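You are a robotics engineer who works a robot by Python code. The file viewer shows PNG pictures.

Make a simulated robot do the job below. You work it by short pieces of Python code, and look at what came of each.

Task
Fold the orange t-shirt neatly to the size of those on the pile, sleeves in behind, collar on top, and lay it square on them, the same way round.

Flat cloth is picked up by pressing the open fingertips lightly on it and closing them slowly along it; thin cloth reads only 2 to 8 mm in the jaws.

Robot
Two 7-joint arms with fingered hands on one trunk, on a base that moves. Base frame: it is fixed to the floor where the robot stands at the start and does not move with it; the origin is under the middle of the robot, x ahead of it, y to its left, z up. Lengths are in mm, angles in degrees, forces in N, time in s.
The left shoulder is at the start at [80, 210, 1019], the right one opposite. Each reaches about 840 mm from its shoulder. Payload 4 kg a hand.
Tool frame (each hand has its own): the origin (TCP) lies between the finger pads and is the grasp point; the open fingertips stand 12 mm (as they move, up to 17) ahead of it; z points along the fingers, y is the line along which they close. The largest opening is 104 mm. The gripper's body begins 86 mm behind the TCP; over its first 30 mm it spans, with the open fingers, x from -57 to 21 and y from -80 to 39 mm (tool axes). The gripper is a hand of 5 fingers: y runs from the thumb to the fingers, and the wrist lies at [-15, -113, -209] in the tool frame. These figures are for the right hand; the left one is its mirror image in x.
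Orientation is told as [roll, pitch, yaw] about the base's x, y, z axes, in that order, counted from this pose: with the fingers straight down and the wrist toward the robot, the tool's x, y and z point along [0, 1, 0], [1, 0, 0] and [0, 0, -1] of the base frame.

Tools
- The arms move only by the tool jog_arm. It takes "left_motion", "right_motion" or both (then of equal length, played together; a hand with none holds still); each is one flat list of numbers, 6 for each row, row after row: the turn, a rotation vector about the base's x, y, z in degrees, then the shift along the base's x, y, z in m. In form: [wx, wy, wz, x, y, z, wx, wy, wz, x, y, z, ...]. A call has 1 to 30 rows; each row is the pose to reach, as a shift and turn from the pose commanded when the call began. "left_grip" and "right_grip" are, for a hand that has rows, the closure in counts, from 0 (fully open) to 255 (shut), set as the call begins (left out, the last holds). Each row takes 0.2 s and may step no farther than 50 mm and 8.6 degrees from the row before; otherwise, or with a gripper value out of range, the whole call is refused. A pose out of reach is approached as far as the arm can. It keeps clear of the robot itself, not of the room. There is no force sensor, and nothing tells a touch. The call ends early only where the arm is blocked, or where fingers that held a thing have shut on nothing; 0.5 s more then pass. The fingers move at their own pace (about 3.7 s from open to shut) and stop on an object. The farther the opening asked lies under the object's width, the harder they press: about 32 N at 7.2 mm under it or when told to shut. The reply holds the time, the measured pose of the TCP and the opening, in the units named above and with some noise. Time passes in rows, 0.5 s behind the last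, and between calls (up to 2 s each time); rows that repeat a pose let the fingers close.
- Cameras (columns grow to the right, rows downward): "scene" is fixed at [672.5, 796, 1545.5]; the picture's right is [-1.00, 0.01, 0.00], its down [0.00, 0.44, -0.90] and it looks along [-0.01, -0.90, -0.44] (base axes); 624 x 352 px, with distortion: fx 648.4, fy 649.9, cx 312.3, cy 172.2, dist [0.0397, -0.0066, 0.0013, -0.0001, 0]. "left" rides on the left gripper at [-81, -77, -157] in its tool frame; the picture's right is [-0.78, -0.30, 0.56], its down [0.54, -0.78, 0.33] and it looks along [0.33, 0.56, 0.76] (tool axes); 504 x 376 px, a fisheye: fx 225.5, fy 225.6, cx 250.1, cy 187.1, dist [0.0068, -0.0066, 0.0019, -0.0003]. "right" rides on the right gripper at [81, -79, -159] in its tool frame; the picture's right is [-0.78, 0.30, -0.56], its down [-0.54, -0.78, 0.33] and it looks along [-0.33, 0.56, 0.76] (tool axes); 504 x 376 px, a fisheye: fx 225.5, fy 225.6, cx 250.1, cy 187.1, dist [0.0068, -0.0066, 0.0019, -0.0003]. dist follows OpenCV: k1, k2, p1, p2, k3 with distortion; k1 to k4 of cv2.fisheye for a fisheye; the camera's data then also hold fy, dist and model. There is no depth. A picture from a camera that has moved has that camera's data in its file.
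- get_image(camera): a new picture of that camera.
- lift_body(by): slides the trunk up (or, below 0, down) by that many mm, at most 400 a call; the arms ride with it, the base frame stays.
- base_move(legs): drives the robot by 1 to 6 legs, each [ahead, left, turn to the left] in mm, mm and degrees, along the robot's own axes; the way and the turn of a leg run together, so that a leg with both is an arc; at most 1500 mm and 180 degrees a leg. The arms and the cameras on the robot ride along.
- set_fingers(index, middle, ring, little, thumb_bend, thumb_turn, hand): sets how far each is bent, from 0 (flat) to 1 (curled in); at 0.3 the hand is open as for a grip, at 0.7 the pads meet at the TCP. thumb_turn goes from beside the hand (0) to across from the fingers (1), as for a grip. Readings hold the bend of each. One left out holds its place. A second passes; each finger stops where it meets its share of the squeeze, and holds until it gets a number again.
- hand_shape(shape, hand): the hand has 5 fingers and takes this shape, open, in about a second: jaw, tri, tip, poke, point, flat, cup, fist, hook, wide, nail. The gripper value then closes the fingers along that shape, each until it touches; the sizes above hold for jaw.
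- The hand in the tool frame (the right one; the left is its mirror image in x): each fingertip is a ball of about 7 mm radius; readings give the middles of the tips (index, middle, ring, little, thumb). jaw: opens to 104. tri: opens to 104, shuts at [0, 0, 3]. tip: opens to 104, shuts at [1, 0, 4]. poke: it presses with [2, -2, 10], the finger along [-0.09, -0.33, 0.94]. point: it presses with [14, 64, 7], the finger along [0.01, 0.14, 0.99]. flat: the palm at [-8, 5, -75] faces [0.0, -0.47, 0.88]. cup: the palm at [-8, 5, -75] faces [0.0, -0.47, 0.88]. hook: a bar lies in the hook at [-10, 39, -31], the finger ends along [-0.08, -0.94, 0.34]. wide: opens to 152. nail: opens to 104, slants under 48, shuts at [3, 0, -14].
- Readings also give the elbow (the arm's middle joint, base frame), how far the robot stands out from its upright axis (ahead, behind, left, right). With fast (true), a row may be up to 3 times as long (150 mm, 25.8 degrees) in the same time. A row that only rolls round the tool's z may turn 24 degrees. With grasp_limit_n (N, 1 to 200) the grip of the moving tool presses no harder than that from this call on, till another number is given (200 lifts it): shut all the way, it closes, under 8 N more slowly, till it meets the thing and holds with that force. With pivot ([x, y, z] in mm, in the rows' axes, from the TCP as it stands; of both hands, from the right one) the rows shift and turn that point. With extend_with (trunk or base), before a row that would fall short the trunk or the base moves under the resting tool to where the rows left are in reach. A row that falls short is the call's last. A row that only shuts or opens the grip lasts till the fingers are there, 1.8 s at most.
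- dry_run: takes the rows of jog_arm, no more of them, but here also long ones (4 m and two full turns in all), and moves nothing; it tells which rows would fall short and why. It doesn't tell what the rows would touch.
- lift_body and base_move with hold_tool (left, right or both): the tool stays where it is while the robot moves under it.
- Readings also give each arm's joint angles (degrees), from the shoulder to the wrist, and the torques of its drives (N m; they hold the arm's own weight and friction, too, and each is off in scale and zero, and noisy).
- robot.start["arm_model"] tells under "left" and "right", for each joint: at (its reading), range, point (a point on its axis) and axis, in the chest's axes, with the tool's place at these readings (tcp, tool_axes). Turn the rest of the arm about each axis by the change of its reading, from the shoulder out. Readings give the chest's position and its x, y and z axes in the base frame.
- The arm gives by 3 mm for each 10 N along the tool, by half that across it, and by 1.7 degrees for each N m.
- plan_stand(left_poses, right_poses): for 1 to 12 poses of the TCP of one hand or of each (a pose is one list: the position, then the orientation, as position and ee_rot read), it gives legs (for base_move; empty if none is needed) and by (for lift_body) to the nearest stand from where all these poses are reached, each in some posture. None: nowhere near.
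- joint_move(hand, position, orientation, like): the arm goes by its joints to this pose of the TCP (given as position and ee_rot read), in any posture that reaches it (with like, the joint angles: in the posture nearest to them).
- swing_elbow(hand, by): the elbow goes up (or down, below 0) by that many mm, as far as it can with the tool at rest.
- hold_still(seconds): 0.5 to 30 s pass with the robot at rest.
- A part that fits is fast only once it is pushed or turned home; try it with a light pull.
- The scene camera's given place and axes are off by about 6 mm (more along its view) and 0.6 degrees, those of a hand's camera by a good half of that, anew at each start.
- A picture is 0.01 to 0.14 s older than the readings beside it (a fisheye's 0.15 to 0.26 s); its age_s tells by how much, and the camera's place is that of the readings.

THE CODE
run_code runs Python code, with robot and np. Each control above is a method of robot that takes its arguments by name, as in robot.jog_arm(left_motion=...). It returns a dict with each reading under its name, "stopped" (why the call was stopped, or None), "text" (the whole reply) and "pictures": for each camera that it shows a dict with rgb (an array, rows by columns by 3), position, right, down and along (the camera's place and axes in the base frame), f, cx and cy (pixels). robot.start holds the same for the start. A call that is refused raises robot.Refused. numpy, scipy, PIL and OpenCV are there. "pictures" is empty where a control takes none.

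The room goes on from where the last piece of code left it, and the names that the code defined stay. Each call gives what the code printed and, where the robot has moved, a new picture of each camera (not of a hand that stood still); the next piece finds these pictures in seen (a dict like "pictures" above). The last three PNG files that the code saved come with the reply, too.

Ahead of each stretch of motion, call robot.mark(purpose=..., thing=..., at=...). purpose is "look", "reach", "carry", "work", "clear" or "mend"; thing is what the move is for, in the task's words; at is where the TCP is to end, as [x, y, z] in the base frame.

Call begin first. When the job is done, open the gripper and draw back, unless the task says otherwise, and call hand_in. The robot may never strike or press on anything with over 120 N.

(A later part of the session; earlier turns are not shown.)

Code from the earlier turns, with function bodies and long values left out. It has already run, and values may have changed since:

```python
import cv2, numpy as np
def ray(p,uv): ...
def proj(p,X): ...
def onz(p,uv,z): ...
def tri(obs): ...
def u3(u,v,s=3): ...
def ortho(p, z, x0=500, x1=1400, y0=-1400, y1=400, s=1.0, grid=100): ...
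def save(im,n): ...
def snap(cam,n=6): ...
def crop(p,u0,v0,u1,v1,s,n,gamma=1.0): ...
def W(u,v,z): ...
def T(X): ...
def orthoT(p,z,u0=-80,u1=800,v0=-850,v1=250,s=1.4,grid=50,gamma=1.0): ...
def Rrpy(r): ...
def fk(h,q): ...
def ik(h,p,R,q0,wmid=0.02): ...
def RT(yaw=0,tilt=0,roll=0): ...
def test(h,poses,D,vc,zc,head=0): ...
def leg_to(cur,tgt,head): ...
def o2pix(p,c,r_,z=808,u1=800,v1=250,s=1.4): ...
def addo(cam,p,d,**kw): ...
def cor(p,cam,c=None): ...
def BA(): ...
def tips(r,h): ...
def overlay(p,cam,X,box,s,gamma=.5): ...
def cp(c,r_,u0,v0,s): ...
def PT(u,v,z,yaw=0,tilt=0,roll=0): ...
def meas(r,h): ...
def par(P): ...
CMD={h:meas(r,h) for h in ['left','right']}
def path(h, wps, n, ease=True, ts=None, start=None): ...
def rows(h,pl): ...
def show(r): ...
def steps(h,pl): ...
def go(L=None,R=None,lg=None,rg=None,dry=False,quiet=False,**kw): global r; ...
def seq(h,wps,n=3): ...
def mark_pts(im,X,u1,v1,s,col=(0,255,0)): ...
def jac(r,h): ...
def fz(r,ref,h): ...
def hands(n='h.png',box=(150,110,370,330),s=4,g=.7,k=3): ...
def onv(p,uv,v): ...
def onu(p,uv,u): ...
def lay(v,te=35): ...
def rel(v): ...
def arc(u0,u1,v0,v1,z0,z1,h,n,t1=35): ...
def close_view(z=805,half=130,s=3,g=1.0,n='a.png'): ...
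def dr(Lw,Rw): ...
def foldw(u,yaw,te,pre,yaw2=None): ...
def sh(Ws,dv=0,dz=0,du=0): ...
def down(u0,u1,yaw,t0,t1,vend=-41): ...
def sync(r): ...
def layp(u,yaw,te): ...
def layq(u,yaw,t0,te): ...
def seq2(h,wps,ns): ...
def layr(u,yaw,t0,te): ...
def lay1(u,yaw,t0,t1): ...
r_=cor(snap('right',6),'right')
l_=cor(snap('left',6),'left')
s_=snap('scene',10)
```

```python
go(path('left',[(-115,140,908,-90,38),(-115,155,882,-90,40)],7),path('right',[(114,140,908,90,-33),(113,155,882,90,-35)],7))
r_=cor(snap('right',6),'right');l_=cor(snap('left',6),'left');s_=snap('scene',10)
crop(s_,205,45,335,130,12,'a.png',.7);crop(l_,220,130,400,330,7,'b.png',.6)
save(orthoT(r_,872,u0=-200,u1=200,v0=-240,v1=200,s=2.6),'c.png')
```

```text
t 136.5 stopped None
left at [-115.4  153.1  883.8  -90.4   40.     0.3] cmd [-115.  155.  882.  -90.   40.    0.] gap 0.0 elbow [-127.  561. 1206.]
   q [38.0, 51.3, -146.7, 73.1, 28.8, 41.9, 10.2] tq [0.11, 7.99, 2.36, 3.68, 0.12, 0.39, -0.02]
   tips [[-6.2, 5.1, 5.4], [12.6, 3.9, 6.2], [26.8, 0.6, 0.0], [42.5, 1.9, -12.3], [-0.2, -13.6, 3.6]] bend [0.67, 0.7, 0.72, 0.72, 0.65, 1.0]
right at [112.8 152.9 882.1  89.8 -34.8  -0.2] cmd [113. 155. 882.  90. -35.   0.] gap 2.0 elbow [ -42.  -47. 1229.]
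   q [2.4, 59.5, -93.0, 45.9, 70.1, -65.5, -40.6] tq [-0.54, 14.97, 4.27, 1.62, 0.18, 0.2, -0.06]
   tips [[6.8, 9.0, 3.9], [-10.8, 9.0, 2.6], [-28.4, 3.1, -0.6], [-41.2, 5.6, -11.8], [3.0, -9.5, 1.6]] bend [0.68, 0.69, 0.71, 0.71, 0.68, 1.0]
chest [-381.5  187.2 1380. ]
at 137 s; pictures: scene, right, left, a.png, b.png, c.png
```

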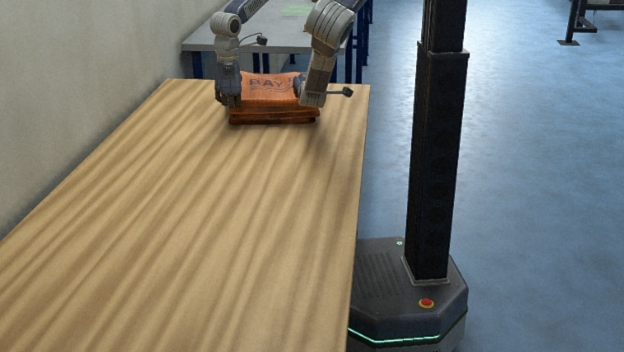

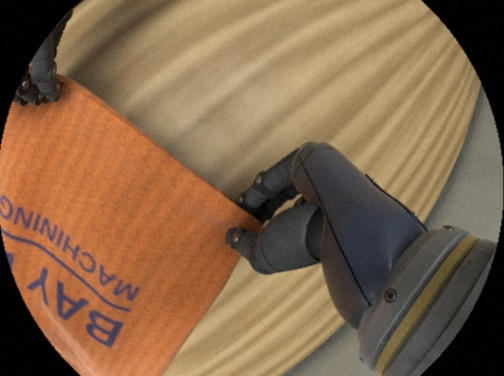

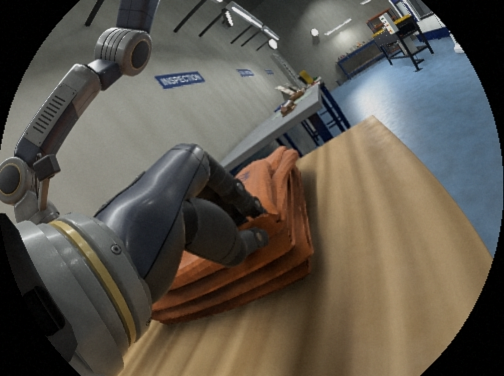

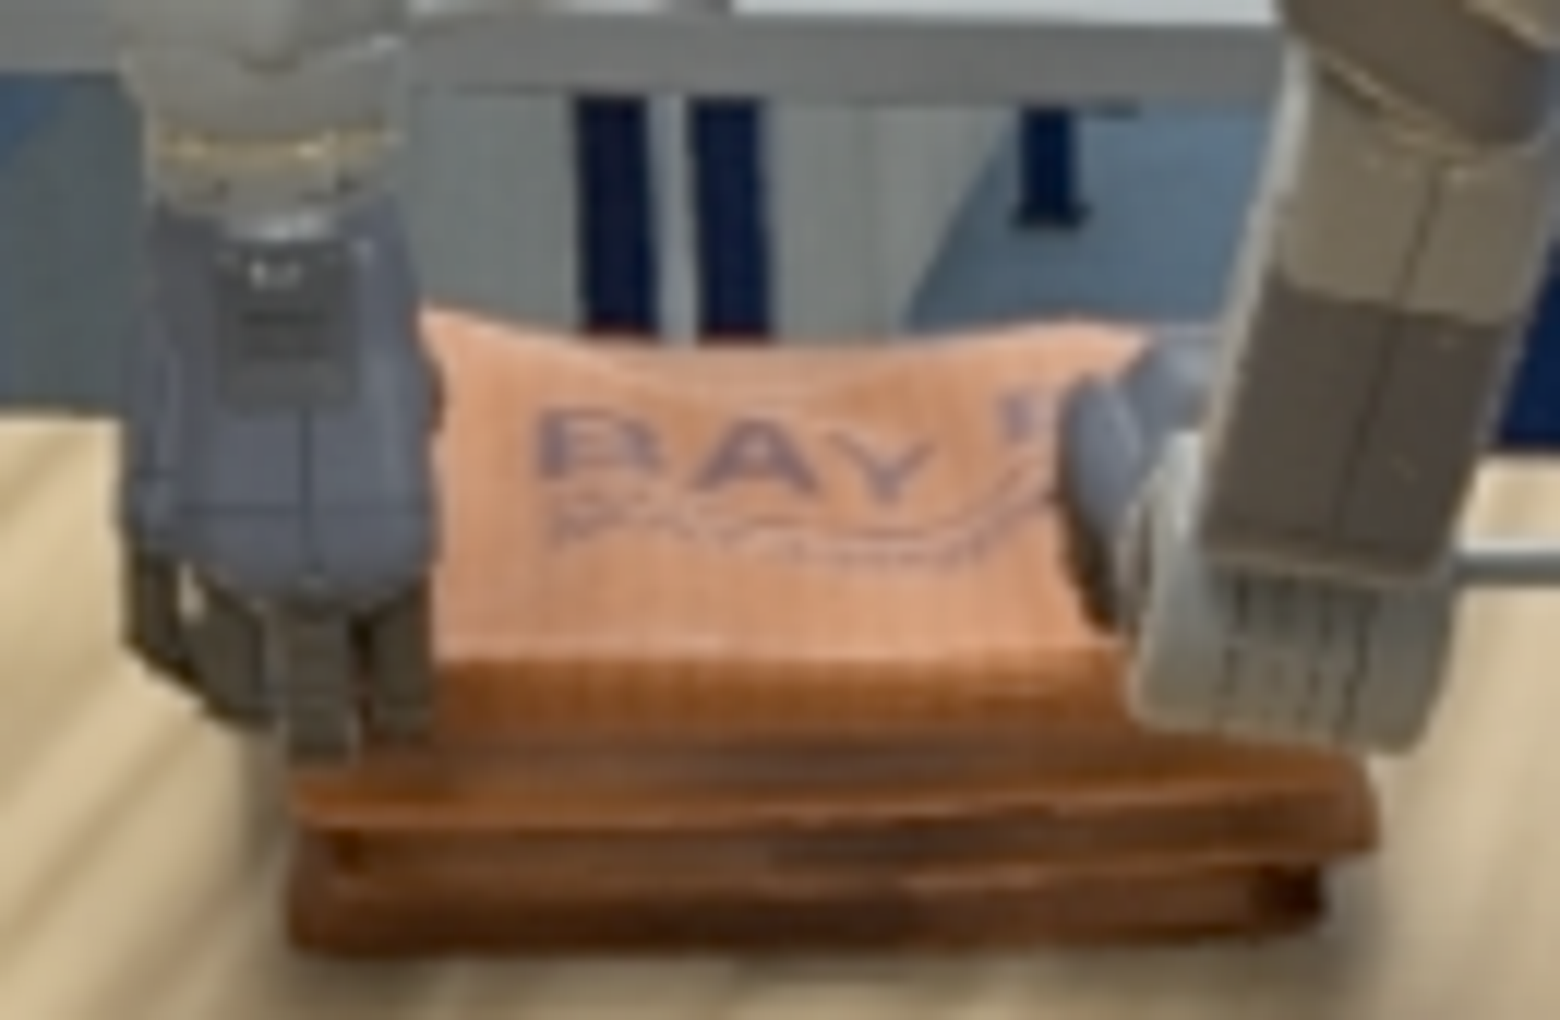

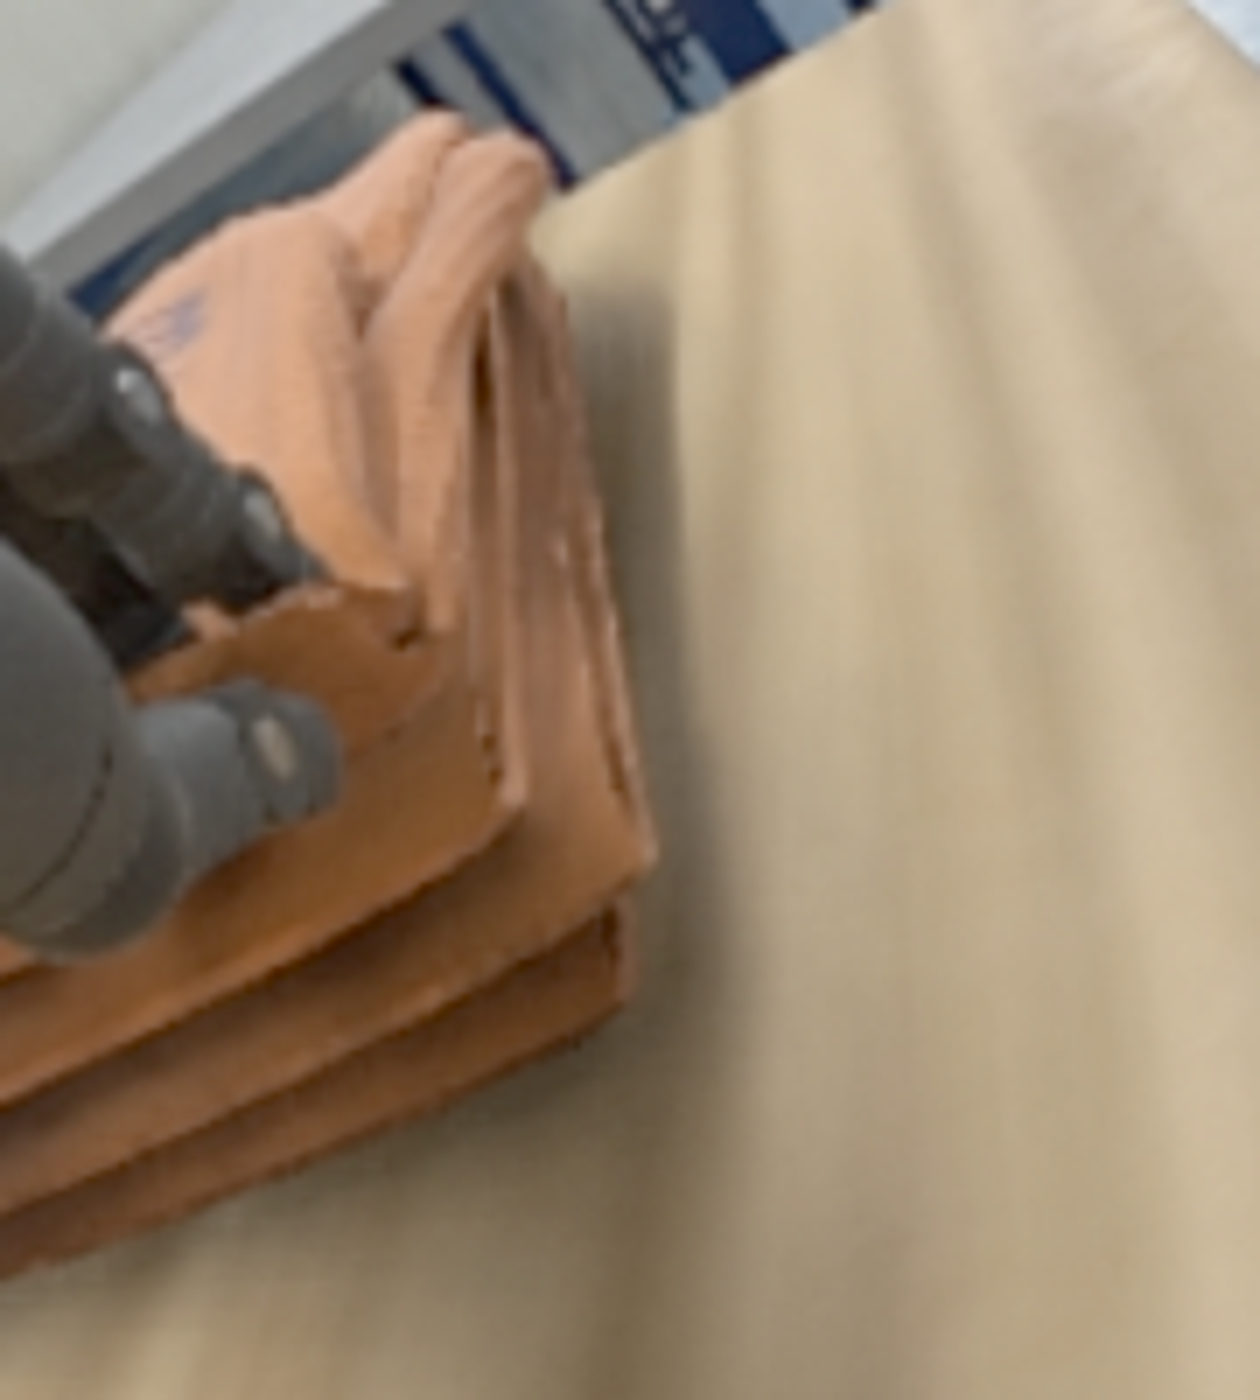

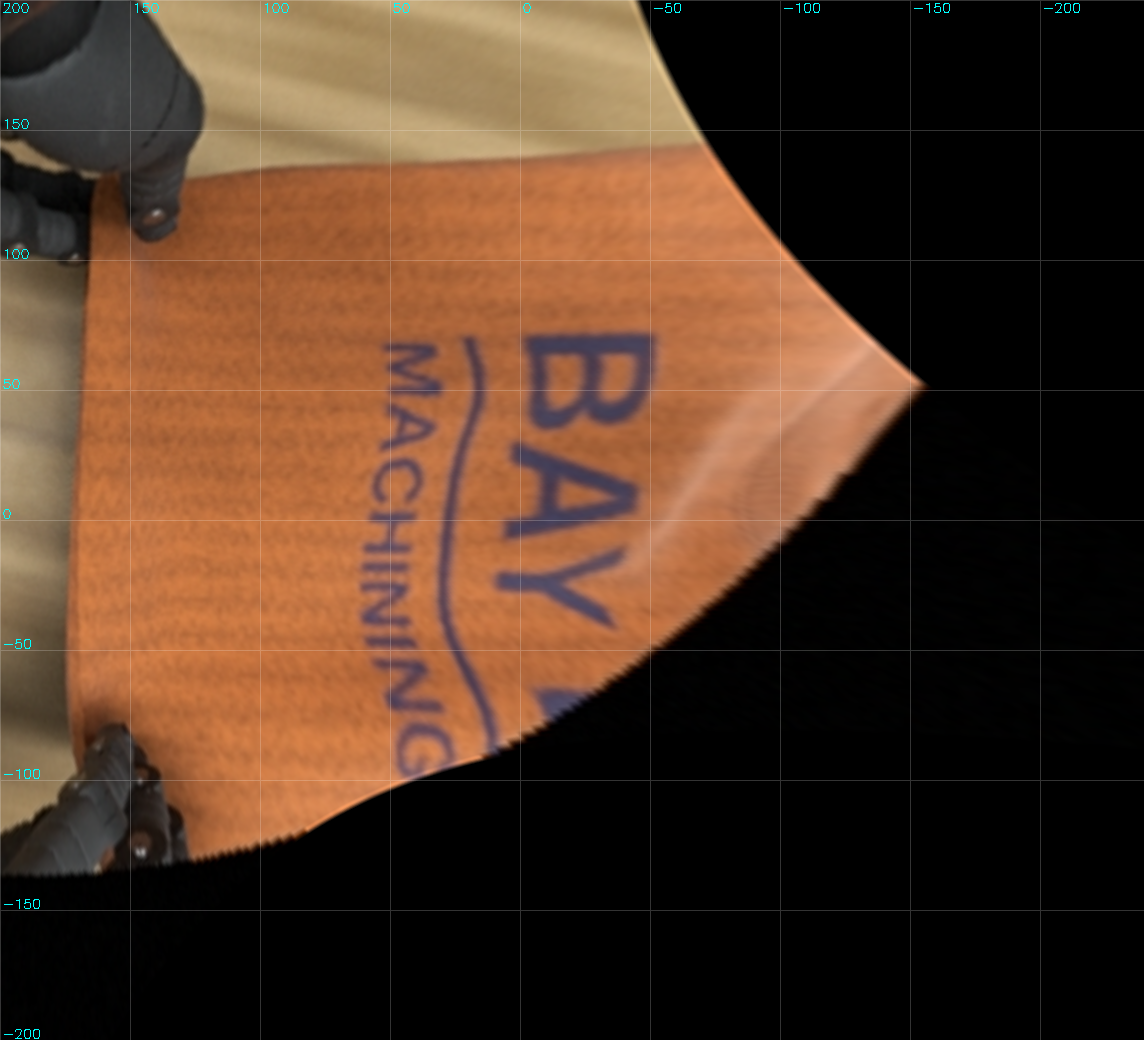

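```python
sC=cor(s_,'scene')
for nm,a,b in [('B tl',(538,408),(655,333)),('B bl',(535,478),(525,335)),('A apex',(757,420),(637,498)),('Y bot',(890,505),(497,581)),('M bl',(555,548),(385,345)),('B2 bl',(1000,440),(535,695)),('rule hump',(1035,472),(495,745))]:
    X,e=tri([(sC,cp(*a,205,45,12)),(r_,o2pix(r_,*b,z=872,u1=200,v1=200,s=2.6))]);print(nm,T(X),e)
```

```text
B tl [ 69.  -29.6 889.1] [0.2, 0.2]
B bl [ 70.1   7.6 881.4] [0.6, 0.6]
A apex [ 10.1 -30.4 883.6] [0.4, 0.4]
Y bot [-24.2   7.5 870.7] [0.3, 0.3]
M bl [ 66.1  56.6 878.4] [0.2, 0.2]
B2 bl [-54.9  15.1 891.2] [0.9, 0.9]
rule hump [-66.3  32.8 891.3] [5.5, 5.5]
at 137 s; pictures: none, as the robot has not moved
```

```python
robot.mark(purpose='clear',thing='folded orange t-shirt',at=W(-115,200,990).tolist())
vz=[(0,884,1),(1,886,1),(5,887,1),(13,888,.97),(24,890,.93),(36,895,.87),(46,910,.75),(50,935,.58),(48,965,.4),(42,995,.25)]
L=[(-115,155+a,z,-90,40*t) for a,z,t in vz];R=[(113,155+a,z,90,-35*t) for a,z,t in vz]
go(L,R,dry=True)
```

```text
[(np.float64(30.594117081556696), np.float64(7.200000000000007)), (np.float64(30.59411708155672), np.float64(6.299999999999995))]
every row is in reach
left fingertips at the last pose, as now bent (base frame): [[662.0, -1053.0, 991.0], [681.0, -1050.0, 990.0], [696.0, -1044.0, 995.0], [712.0, -1042.0, 1008.0], [668.0, -1033.0, 990.0]]
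right fingertips at the last pose, as now bent (base frame): [[888.0, -1019.0, 990.0], [906.0, -1017.0, 991.0], [923.0, -1021.0, 994.0], [937.0, -1016.0, 1006.0], [893.0, -1036.0, 994.0]]
at 137 s; pictures: scene
```

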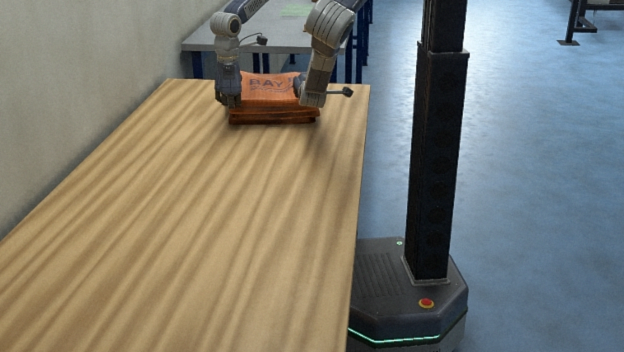

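```python
go(L,R,lg=195,rg=195)
r_=cor(snap('right',6),'right');l_=cor(snap('left',6),'left');s_=snap('scene',10)
crop(s_,205,45,335,130,12,'a.png',.7);crop(l_,130,60,330,260,7,'b.png',.7)
save(orthoT(r_,872,u0=-200,u1=200,v0=-240,v1=200,s=2.6),'c.png')
```

```text
t 139.1 stopped None
left at [-114.7  195.9  995.6  -89.8    9.9   -0.1] cmd [-115.  197.  995.  -90.   10.    0.] gap 26.7 elbow [ -72.  582. 1363.]
   q [33.8, 84.1, -137.8, 114.7, 27.5, -5.2, 33.9] tq [0.79, 7.89, 4.9, 3.91, -0.08, 0.75, -0.13]
   tips [[-6.4, 20.6, 4.2], [11.0, 19.3, 3.6], [28.0, 20.1, -0.9], [43.2, 21.3, -12.4], [0.0, -20.3, 2.6]] bend [0.61, 0.6, 0.6, 0.61, 0.6, 1.0]
right at [112.8 195.5 995.8  89.9  -8.7  -0.1] cmd [113.  197.  995.   90.   -8.8   0. ] gap 26.4 elbow [ -60. -123. 1232.]
   q [19.9, 61.1, -82.5, 68.7, 80.2, -65.1, -46.0] tq [-0.48, 14.15, 5.83, 2.44, 0.63, 0.34, 0.03]
   tips [[6.4, 20.8, 4.5], [-11.1, 19.7, 3.7], [-27.8, 19.9, 0.3], [-43.7, 22.8, -12.2], [0.4, -20.5, 3.0]] bend [0.61, 0.61, 0.61, 0.6, 0.6, 1.0]
chest [-381.   187.8 1379.4]
at 139 s; pictures: scene, right, left, a.png, b.png, c.png
```

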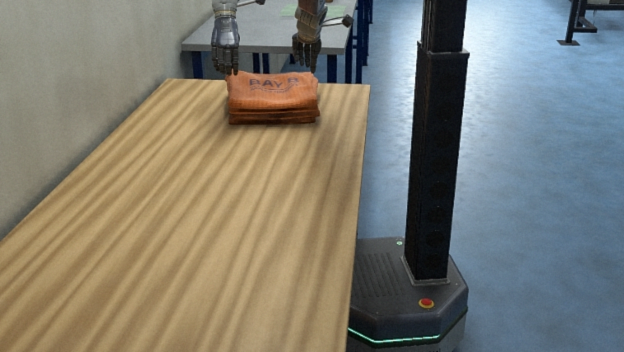

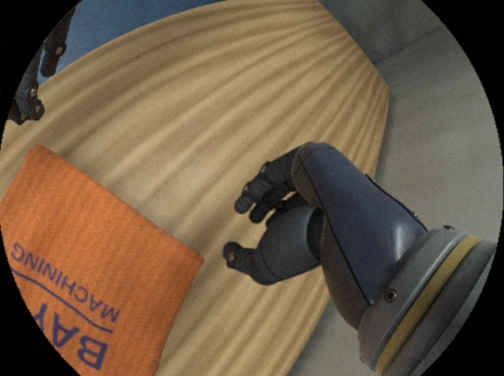

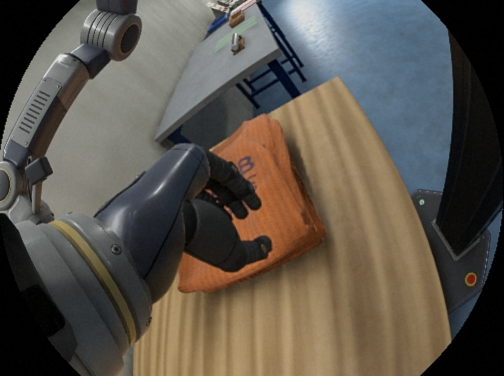

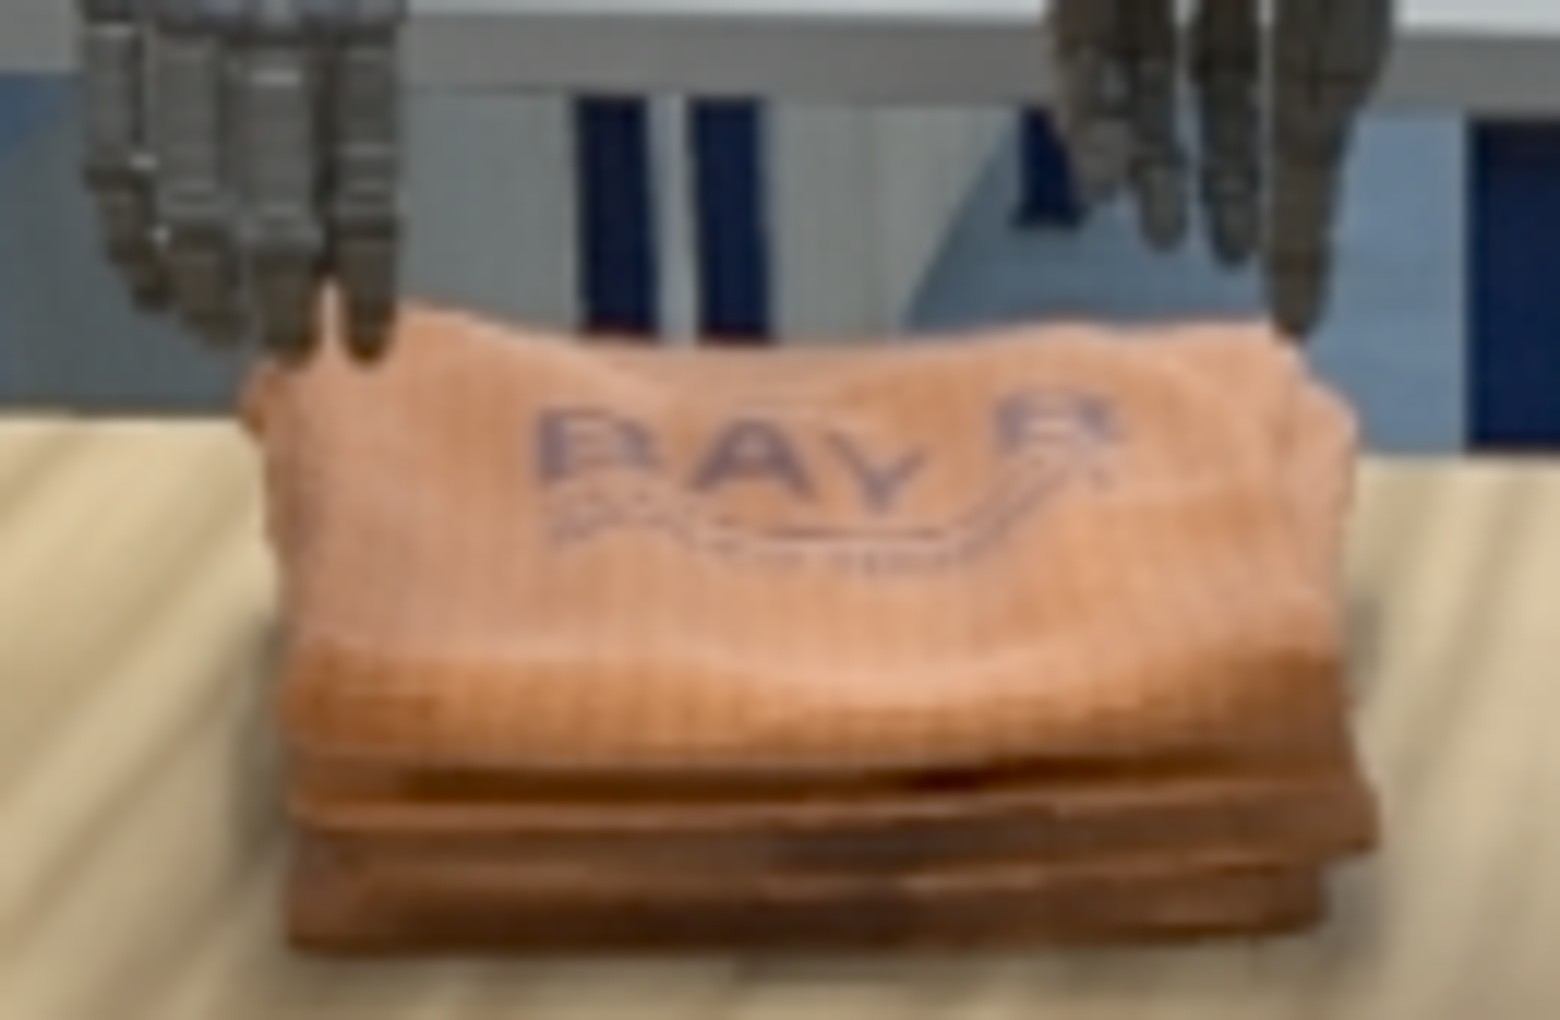

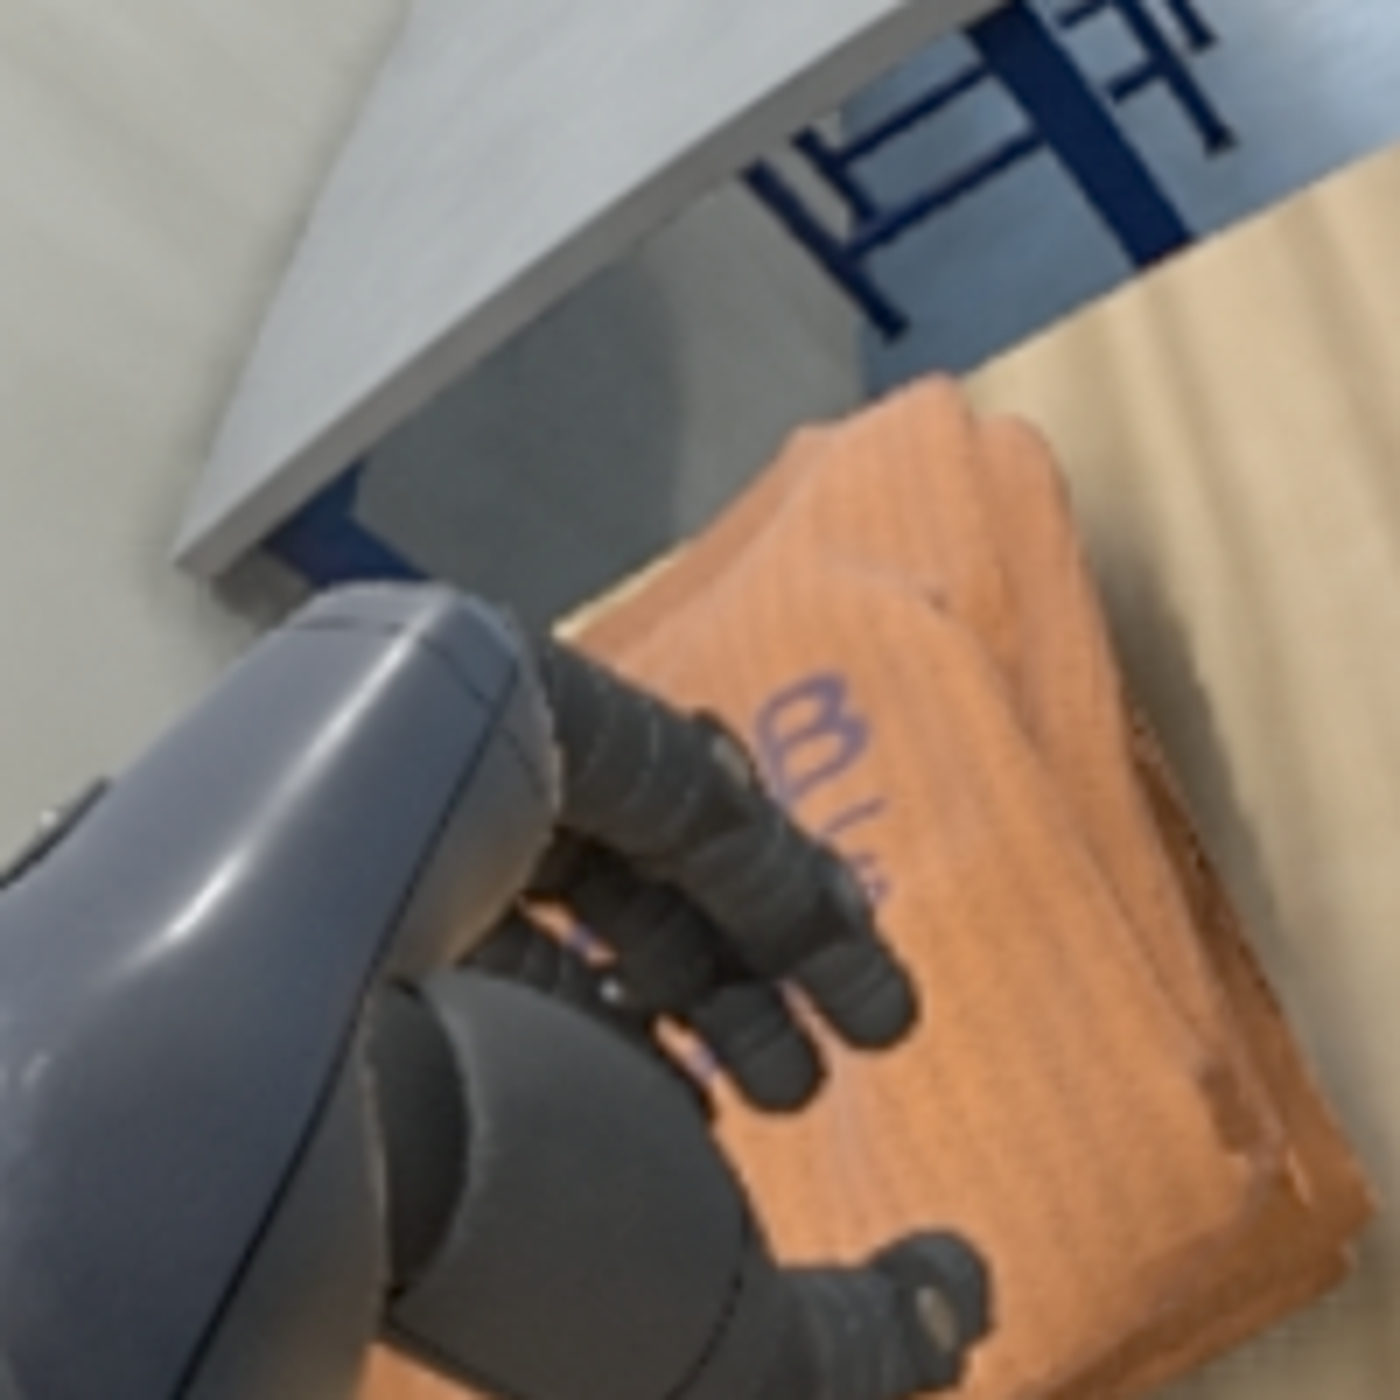

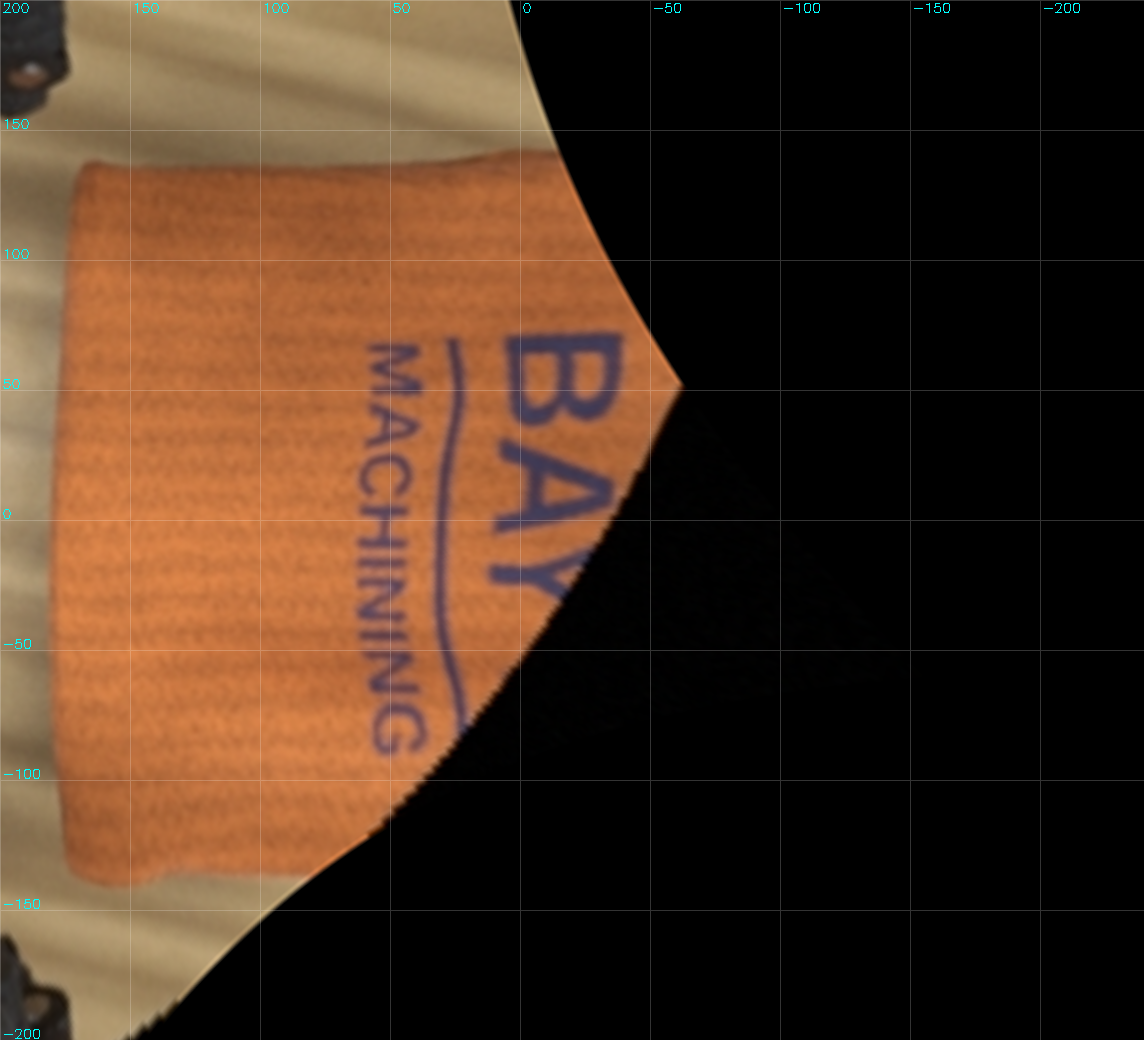

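```python
robot.mark(purpose='reach',thing='folded orange t-shirt',at=W(110,-120,900).tolist())
R=path('right',[(118,20,1010,90,0),(120,-150,985,90,0)],13)
go(None,R,dry=True)
```

```text
[(np.float64(33.60845745324436), np.float64(2.1767642868753585))]
every row is in reach
right fingertips at the last pose, as now bent (base frame): [[926.0, -1352.0, 981.0], [943.0, -1351.0, 981.0], [960.0, -1349.0, 985.0], [975.0, -1345.0, 997.0], [936.0, -1392.0, 982.0]]
at 139 s; pictures: scene
```

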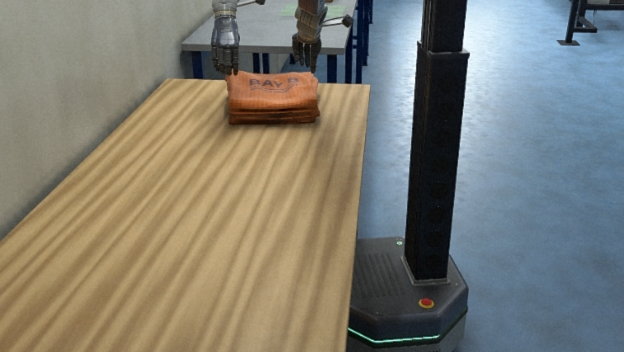

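```python
s_=snap('scene',6)
crop(s_,205,45,335,130,10,'sc.png')
print(CMD)
```

```text
{'left': (array([  668.9, -1044.9,   995. ]), array([[ 1. ,  0.1,  0. ],
       [ 0.1, -1. , -0.2],
       [-0. ,  0.2, -1. ]])), 'right': (array([  895.9, -1024.2,   995. ]), array([[-1. , -0.1,  0. ],
       [-0.1,  1. , -0.2],
       [ 0. , -0.2, -1. ]]))}
at 139 s; pictures: sc.png
```

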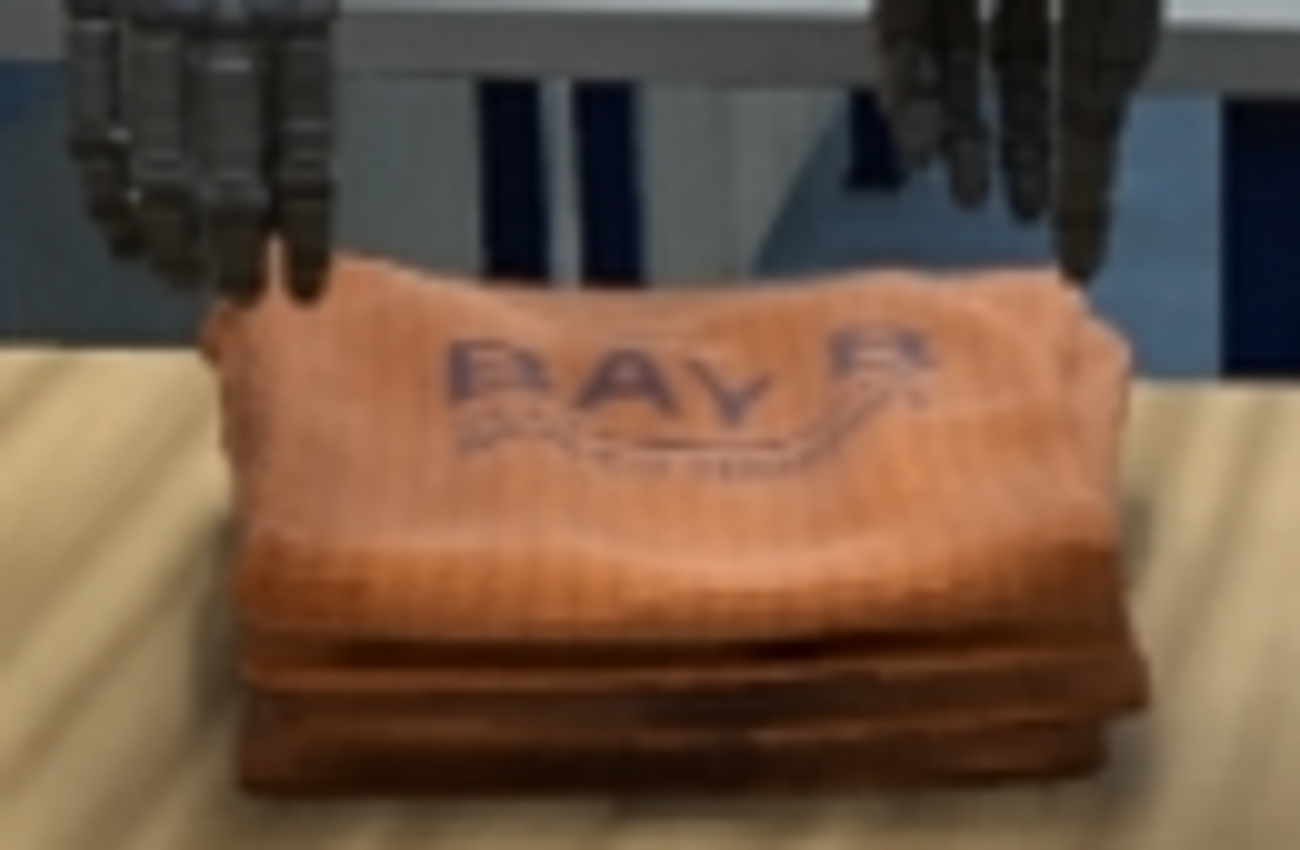

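```python
pl=cor(snap('left',6),'left');pr=cor(snap('right',6),'right')
crop(pl,0,0,504,376,3,'l.png',.8);crop(pr,0,0,504,376,3,'r.png',.8)
save(np.hstack([orthoT(p,872,u0=-220,u1=220,v0=-260,v1=220,s=1.8) for p in (pl,pr)]),'o.png')
print(T(pl['position']),T(pr['position']))
```

```text
[-193.2  305.3 1140.9] [  38.9  146.1 1158.4]
at 139 s; pictures: l.png, r.png, o.png
```

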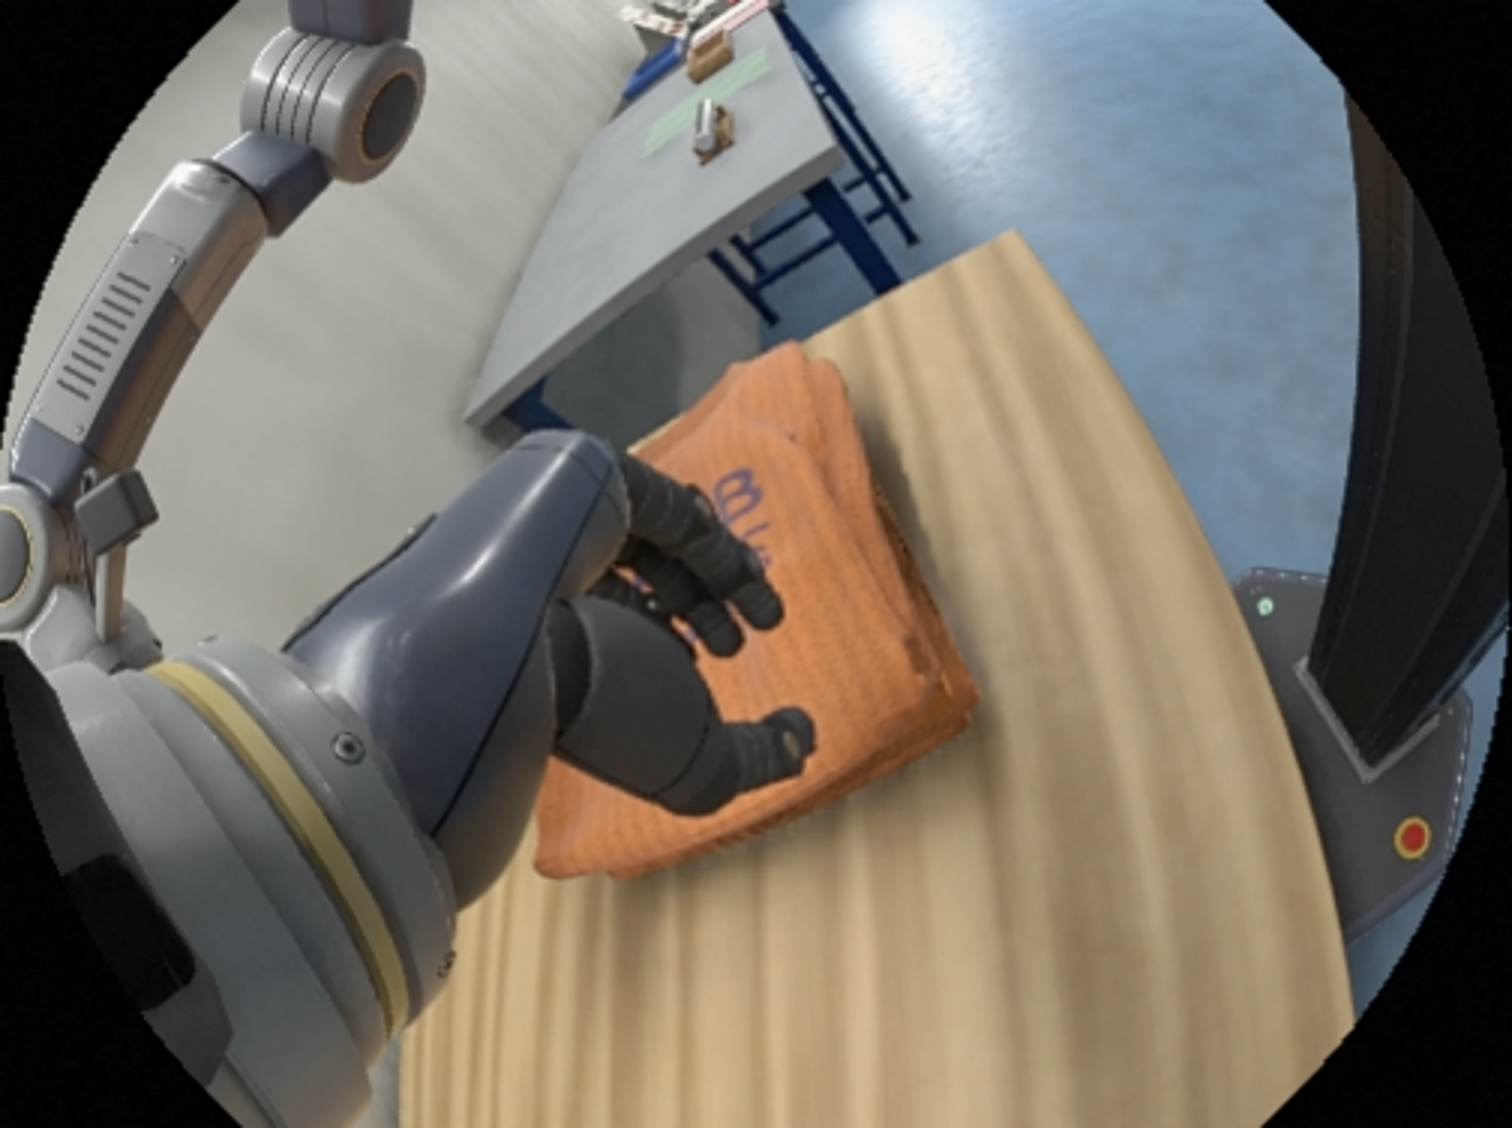

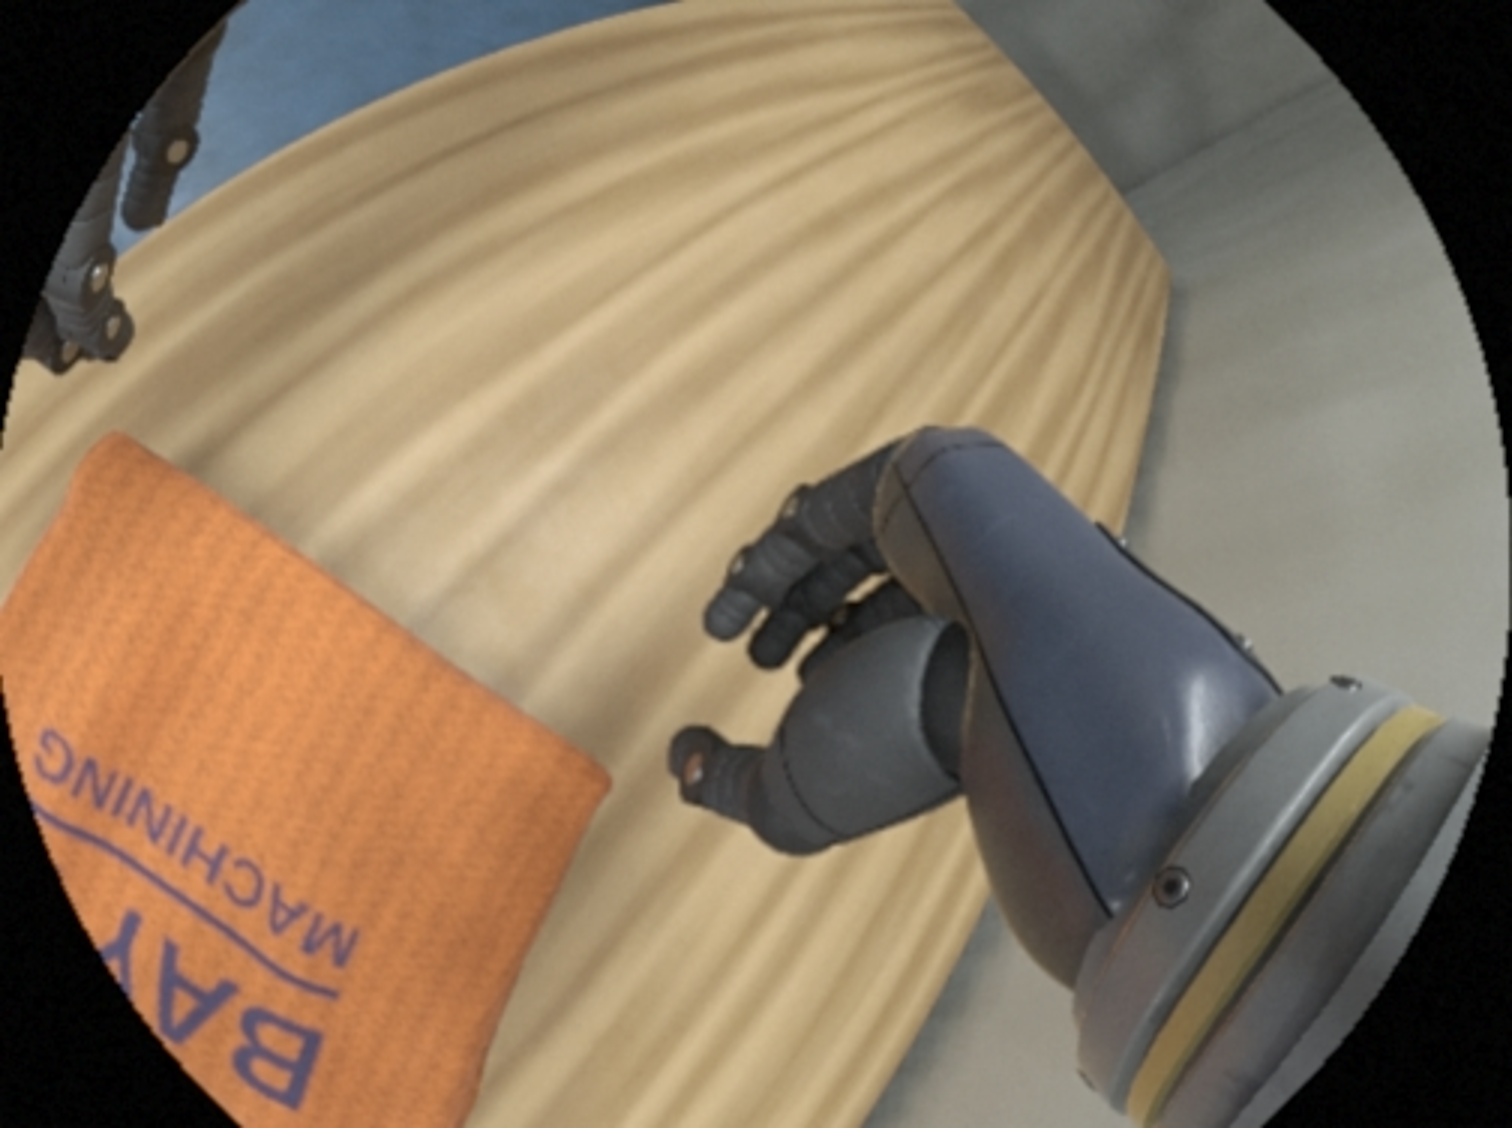

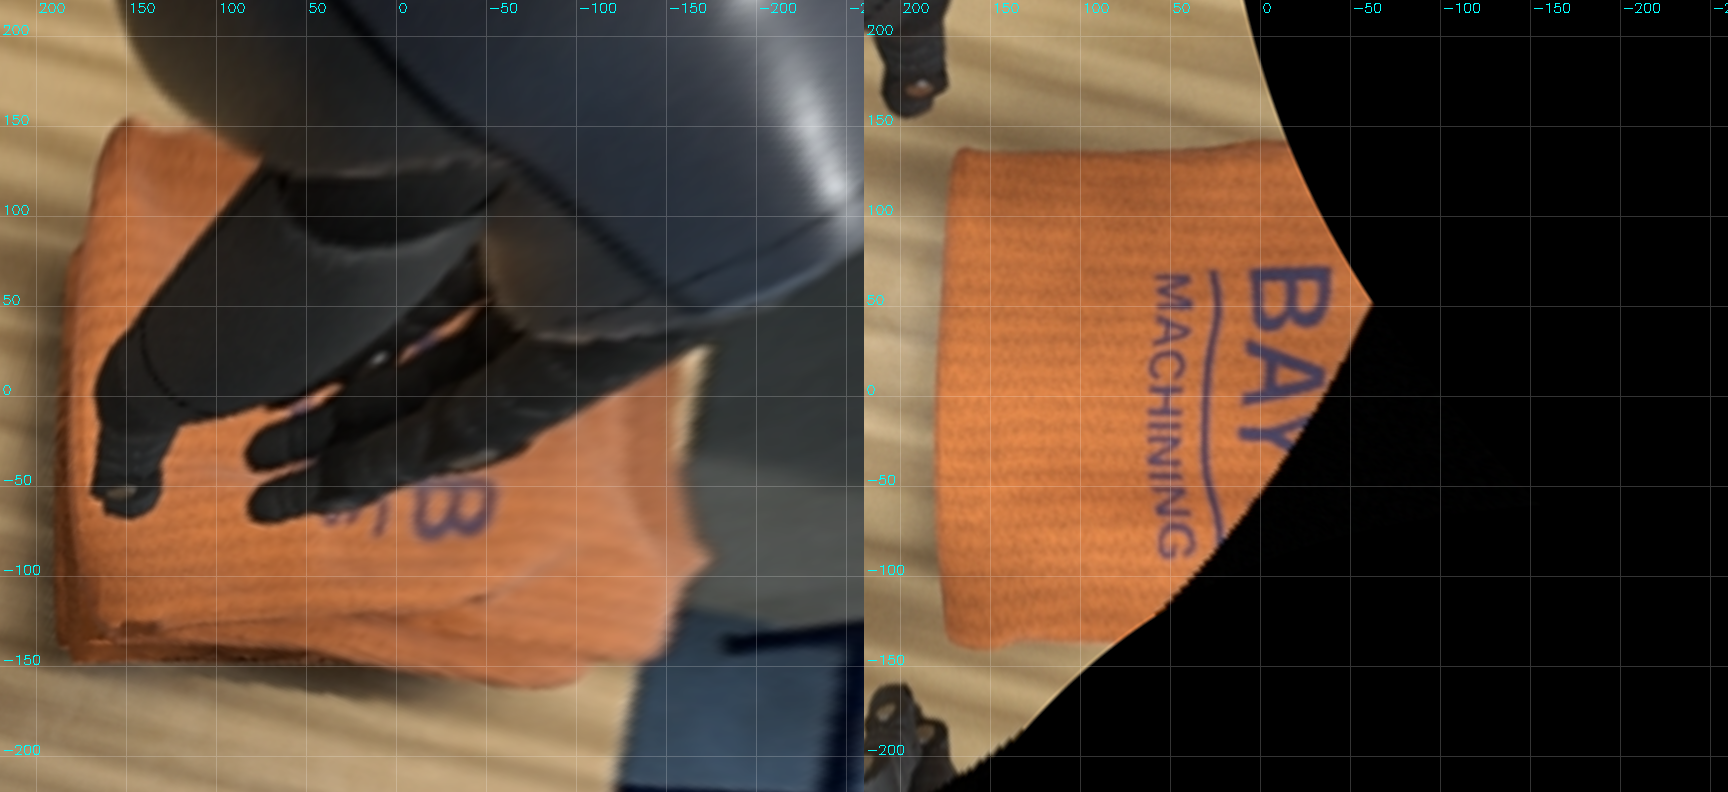

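```python
robot.mark(purpose='reach',thing='orange t-shirt (hump at its far shoulder)',at=[float(x) for x in W(120,-150,985)])
R=path('right',[(118,20,1010,90,0),(120,-150,985,90,0)],13)
go(None,R)
pr=cor(snap('right',6),'right')
crop(pr,0,0,504,376,3,'r.png',.8)
save(orthoT(pr,872,u0=-200,u1=200,v0=-240,v1=200,s=2.6),'o.png')
print(T(pr['position']))
```

```text
t 142.7 stopped None
left at [-114.7  194.7  995.3  -89.8    9.9   -0.1] cmd [-115.  197.  995.  -90.   10.    0.] gap 26.7 elbow [ -72.  582. 1363.]
   q [33.9, 84.1, -137.9, 114.6, 27.4, -5.0, 33.8] tq [0.05, 8.5, 5.08, 4.0, 0.03, 0.71, -0.08]
   tips [[-6.4, 20.6, 4.2], [11.0, 19.3, 3.6], [28.0, 20.1, -0.9], [43.2, 21.3, -12.4], [0.0, -20.3, 2.6]] bend [0.61, 0.6, 0.6, 0.61, 0.6, 1.0]
right at [ 119.6 -152.2  984.5   89.9    0.1   -0.1] cmd [ 120. -150.  985.   90.   -0.    0.] gap 26.4 elbow [-167. -246. 1231.]
   q [56.2, 61.3, -75.9, 49.2, 96.3, -87.0, -101.0] tq [-0.28, 14.69, 4.73, 2.45, 1.28, -0.08, -0.01]
   tips [[6.4, 20.8, 4.5], [-11.2, 20.2, 3.9], [-27.8, 19.9, 0.3], [-43.7, 22.8, -12.2], [0.4, -20.5, 3.0]] bend [0.61, 0.61, 0.61, 0.6, 0.6, 1.0]
chest [-381.3  186.1 1379. ]
[  45.7 -226.1 1137.6]
at 143 s; pictures: scene, right, r.png, o.png
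```

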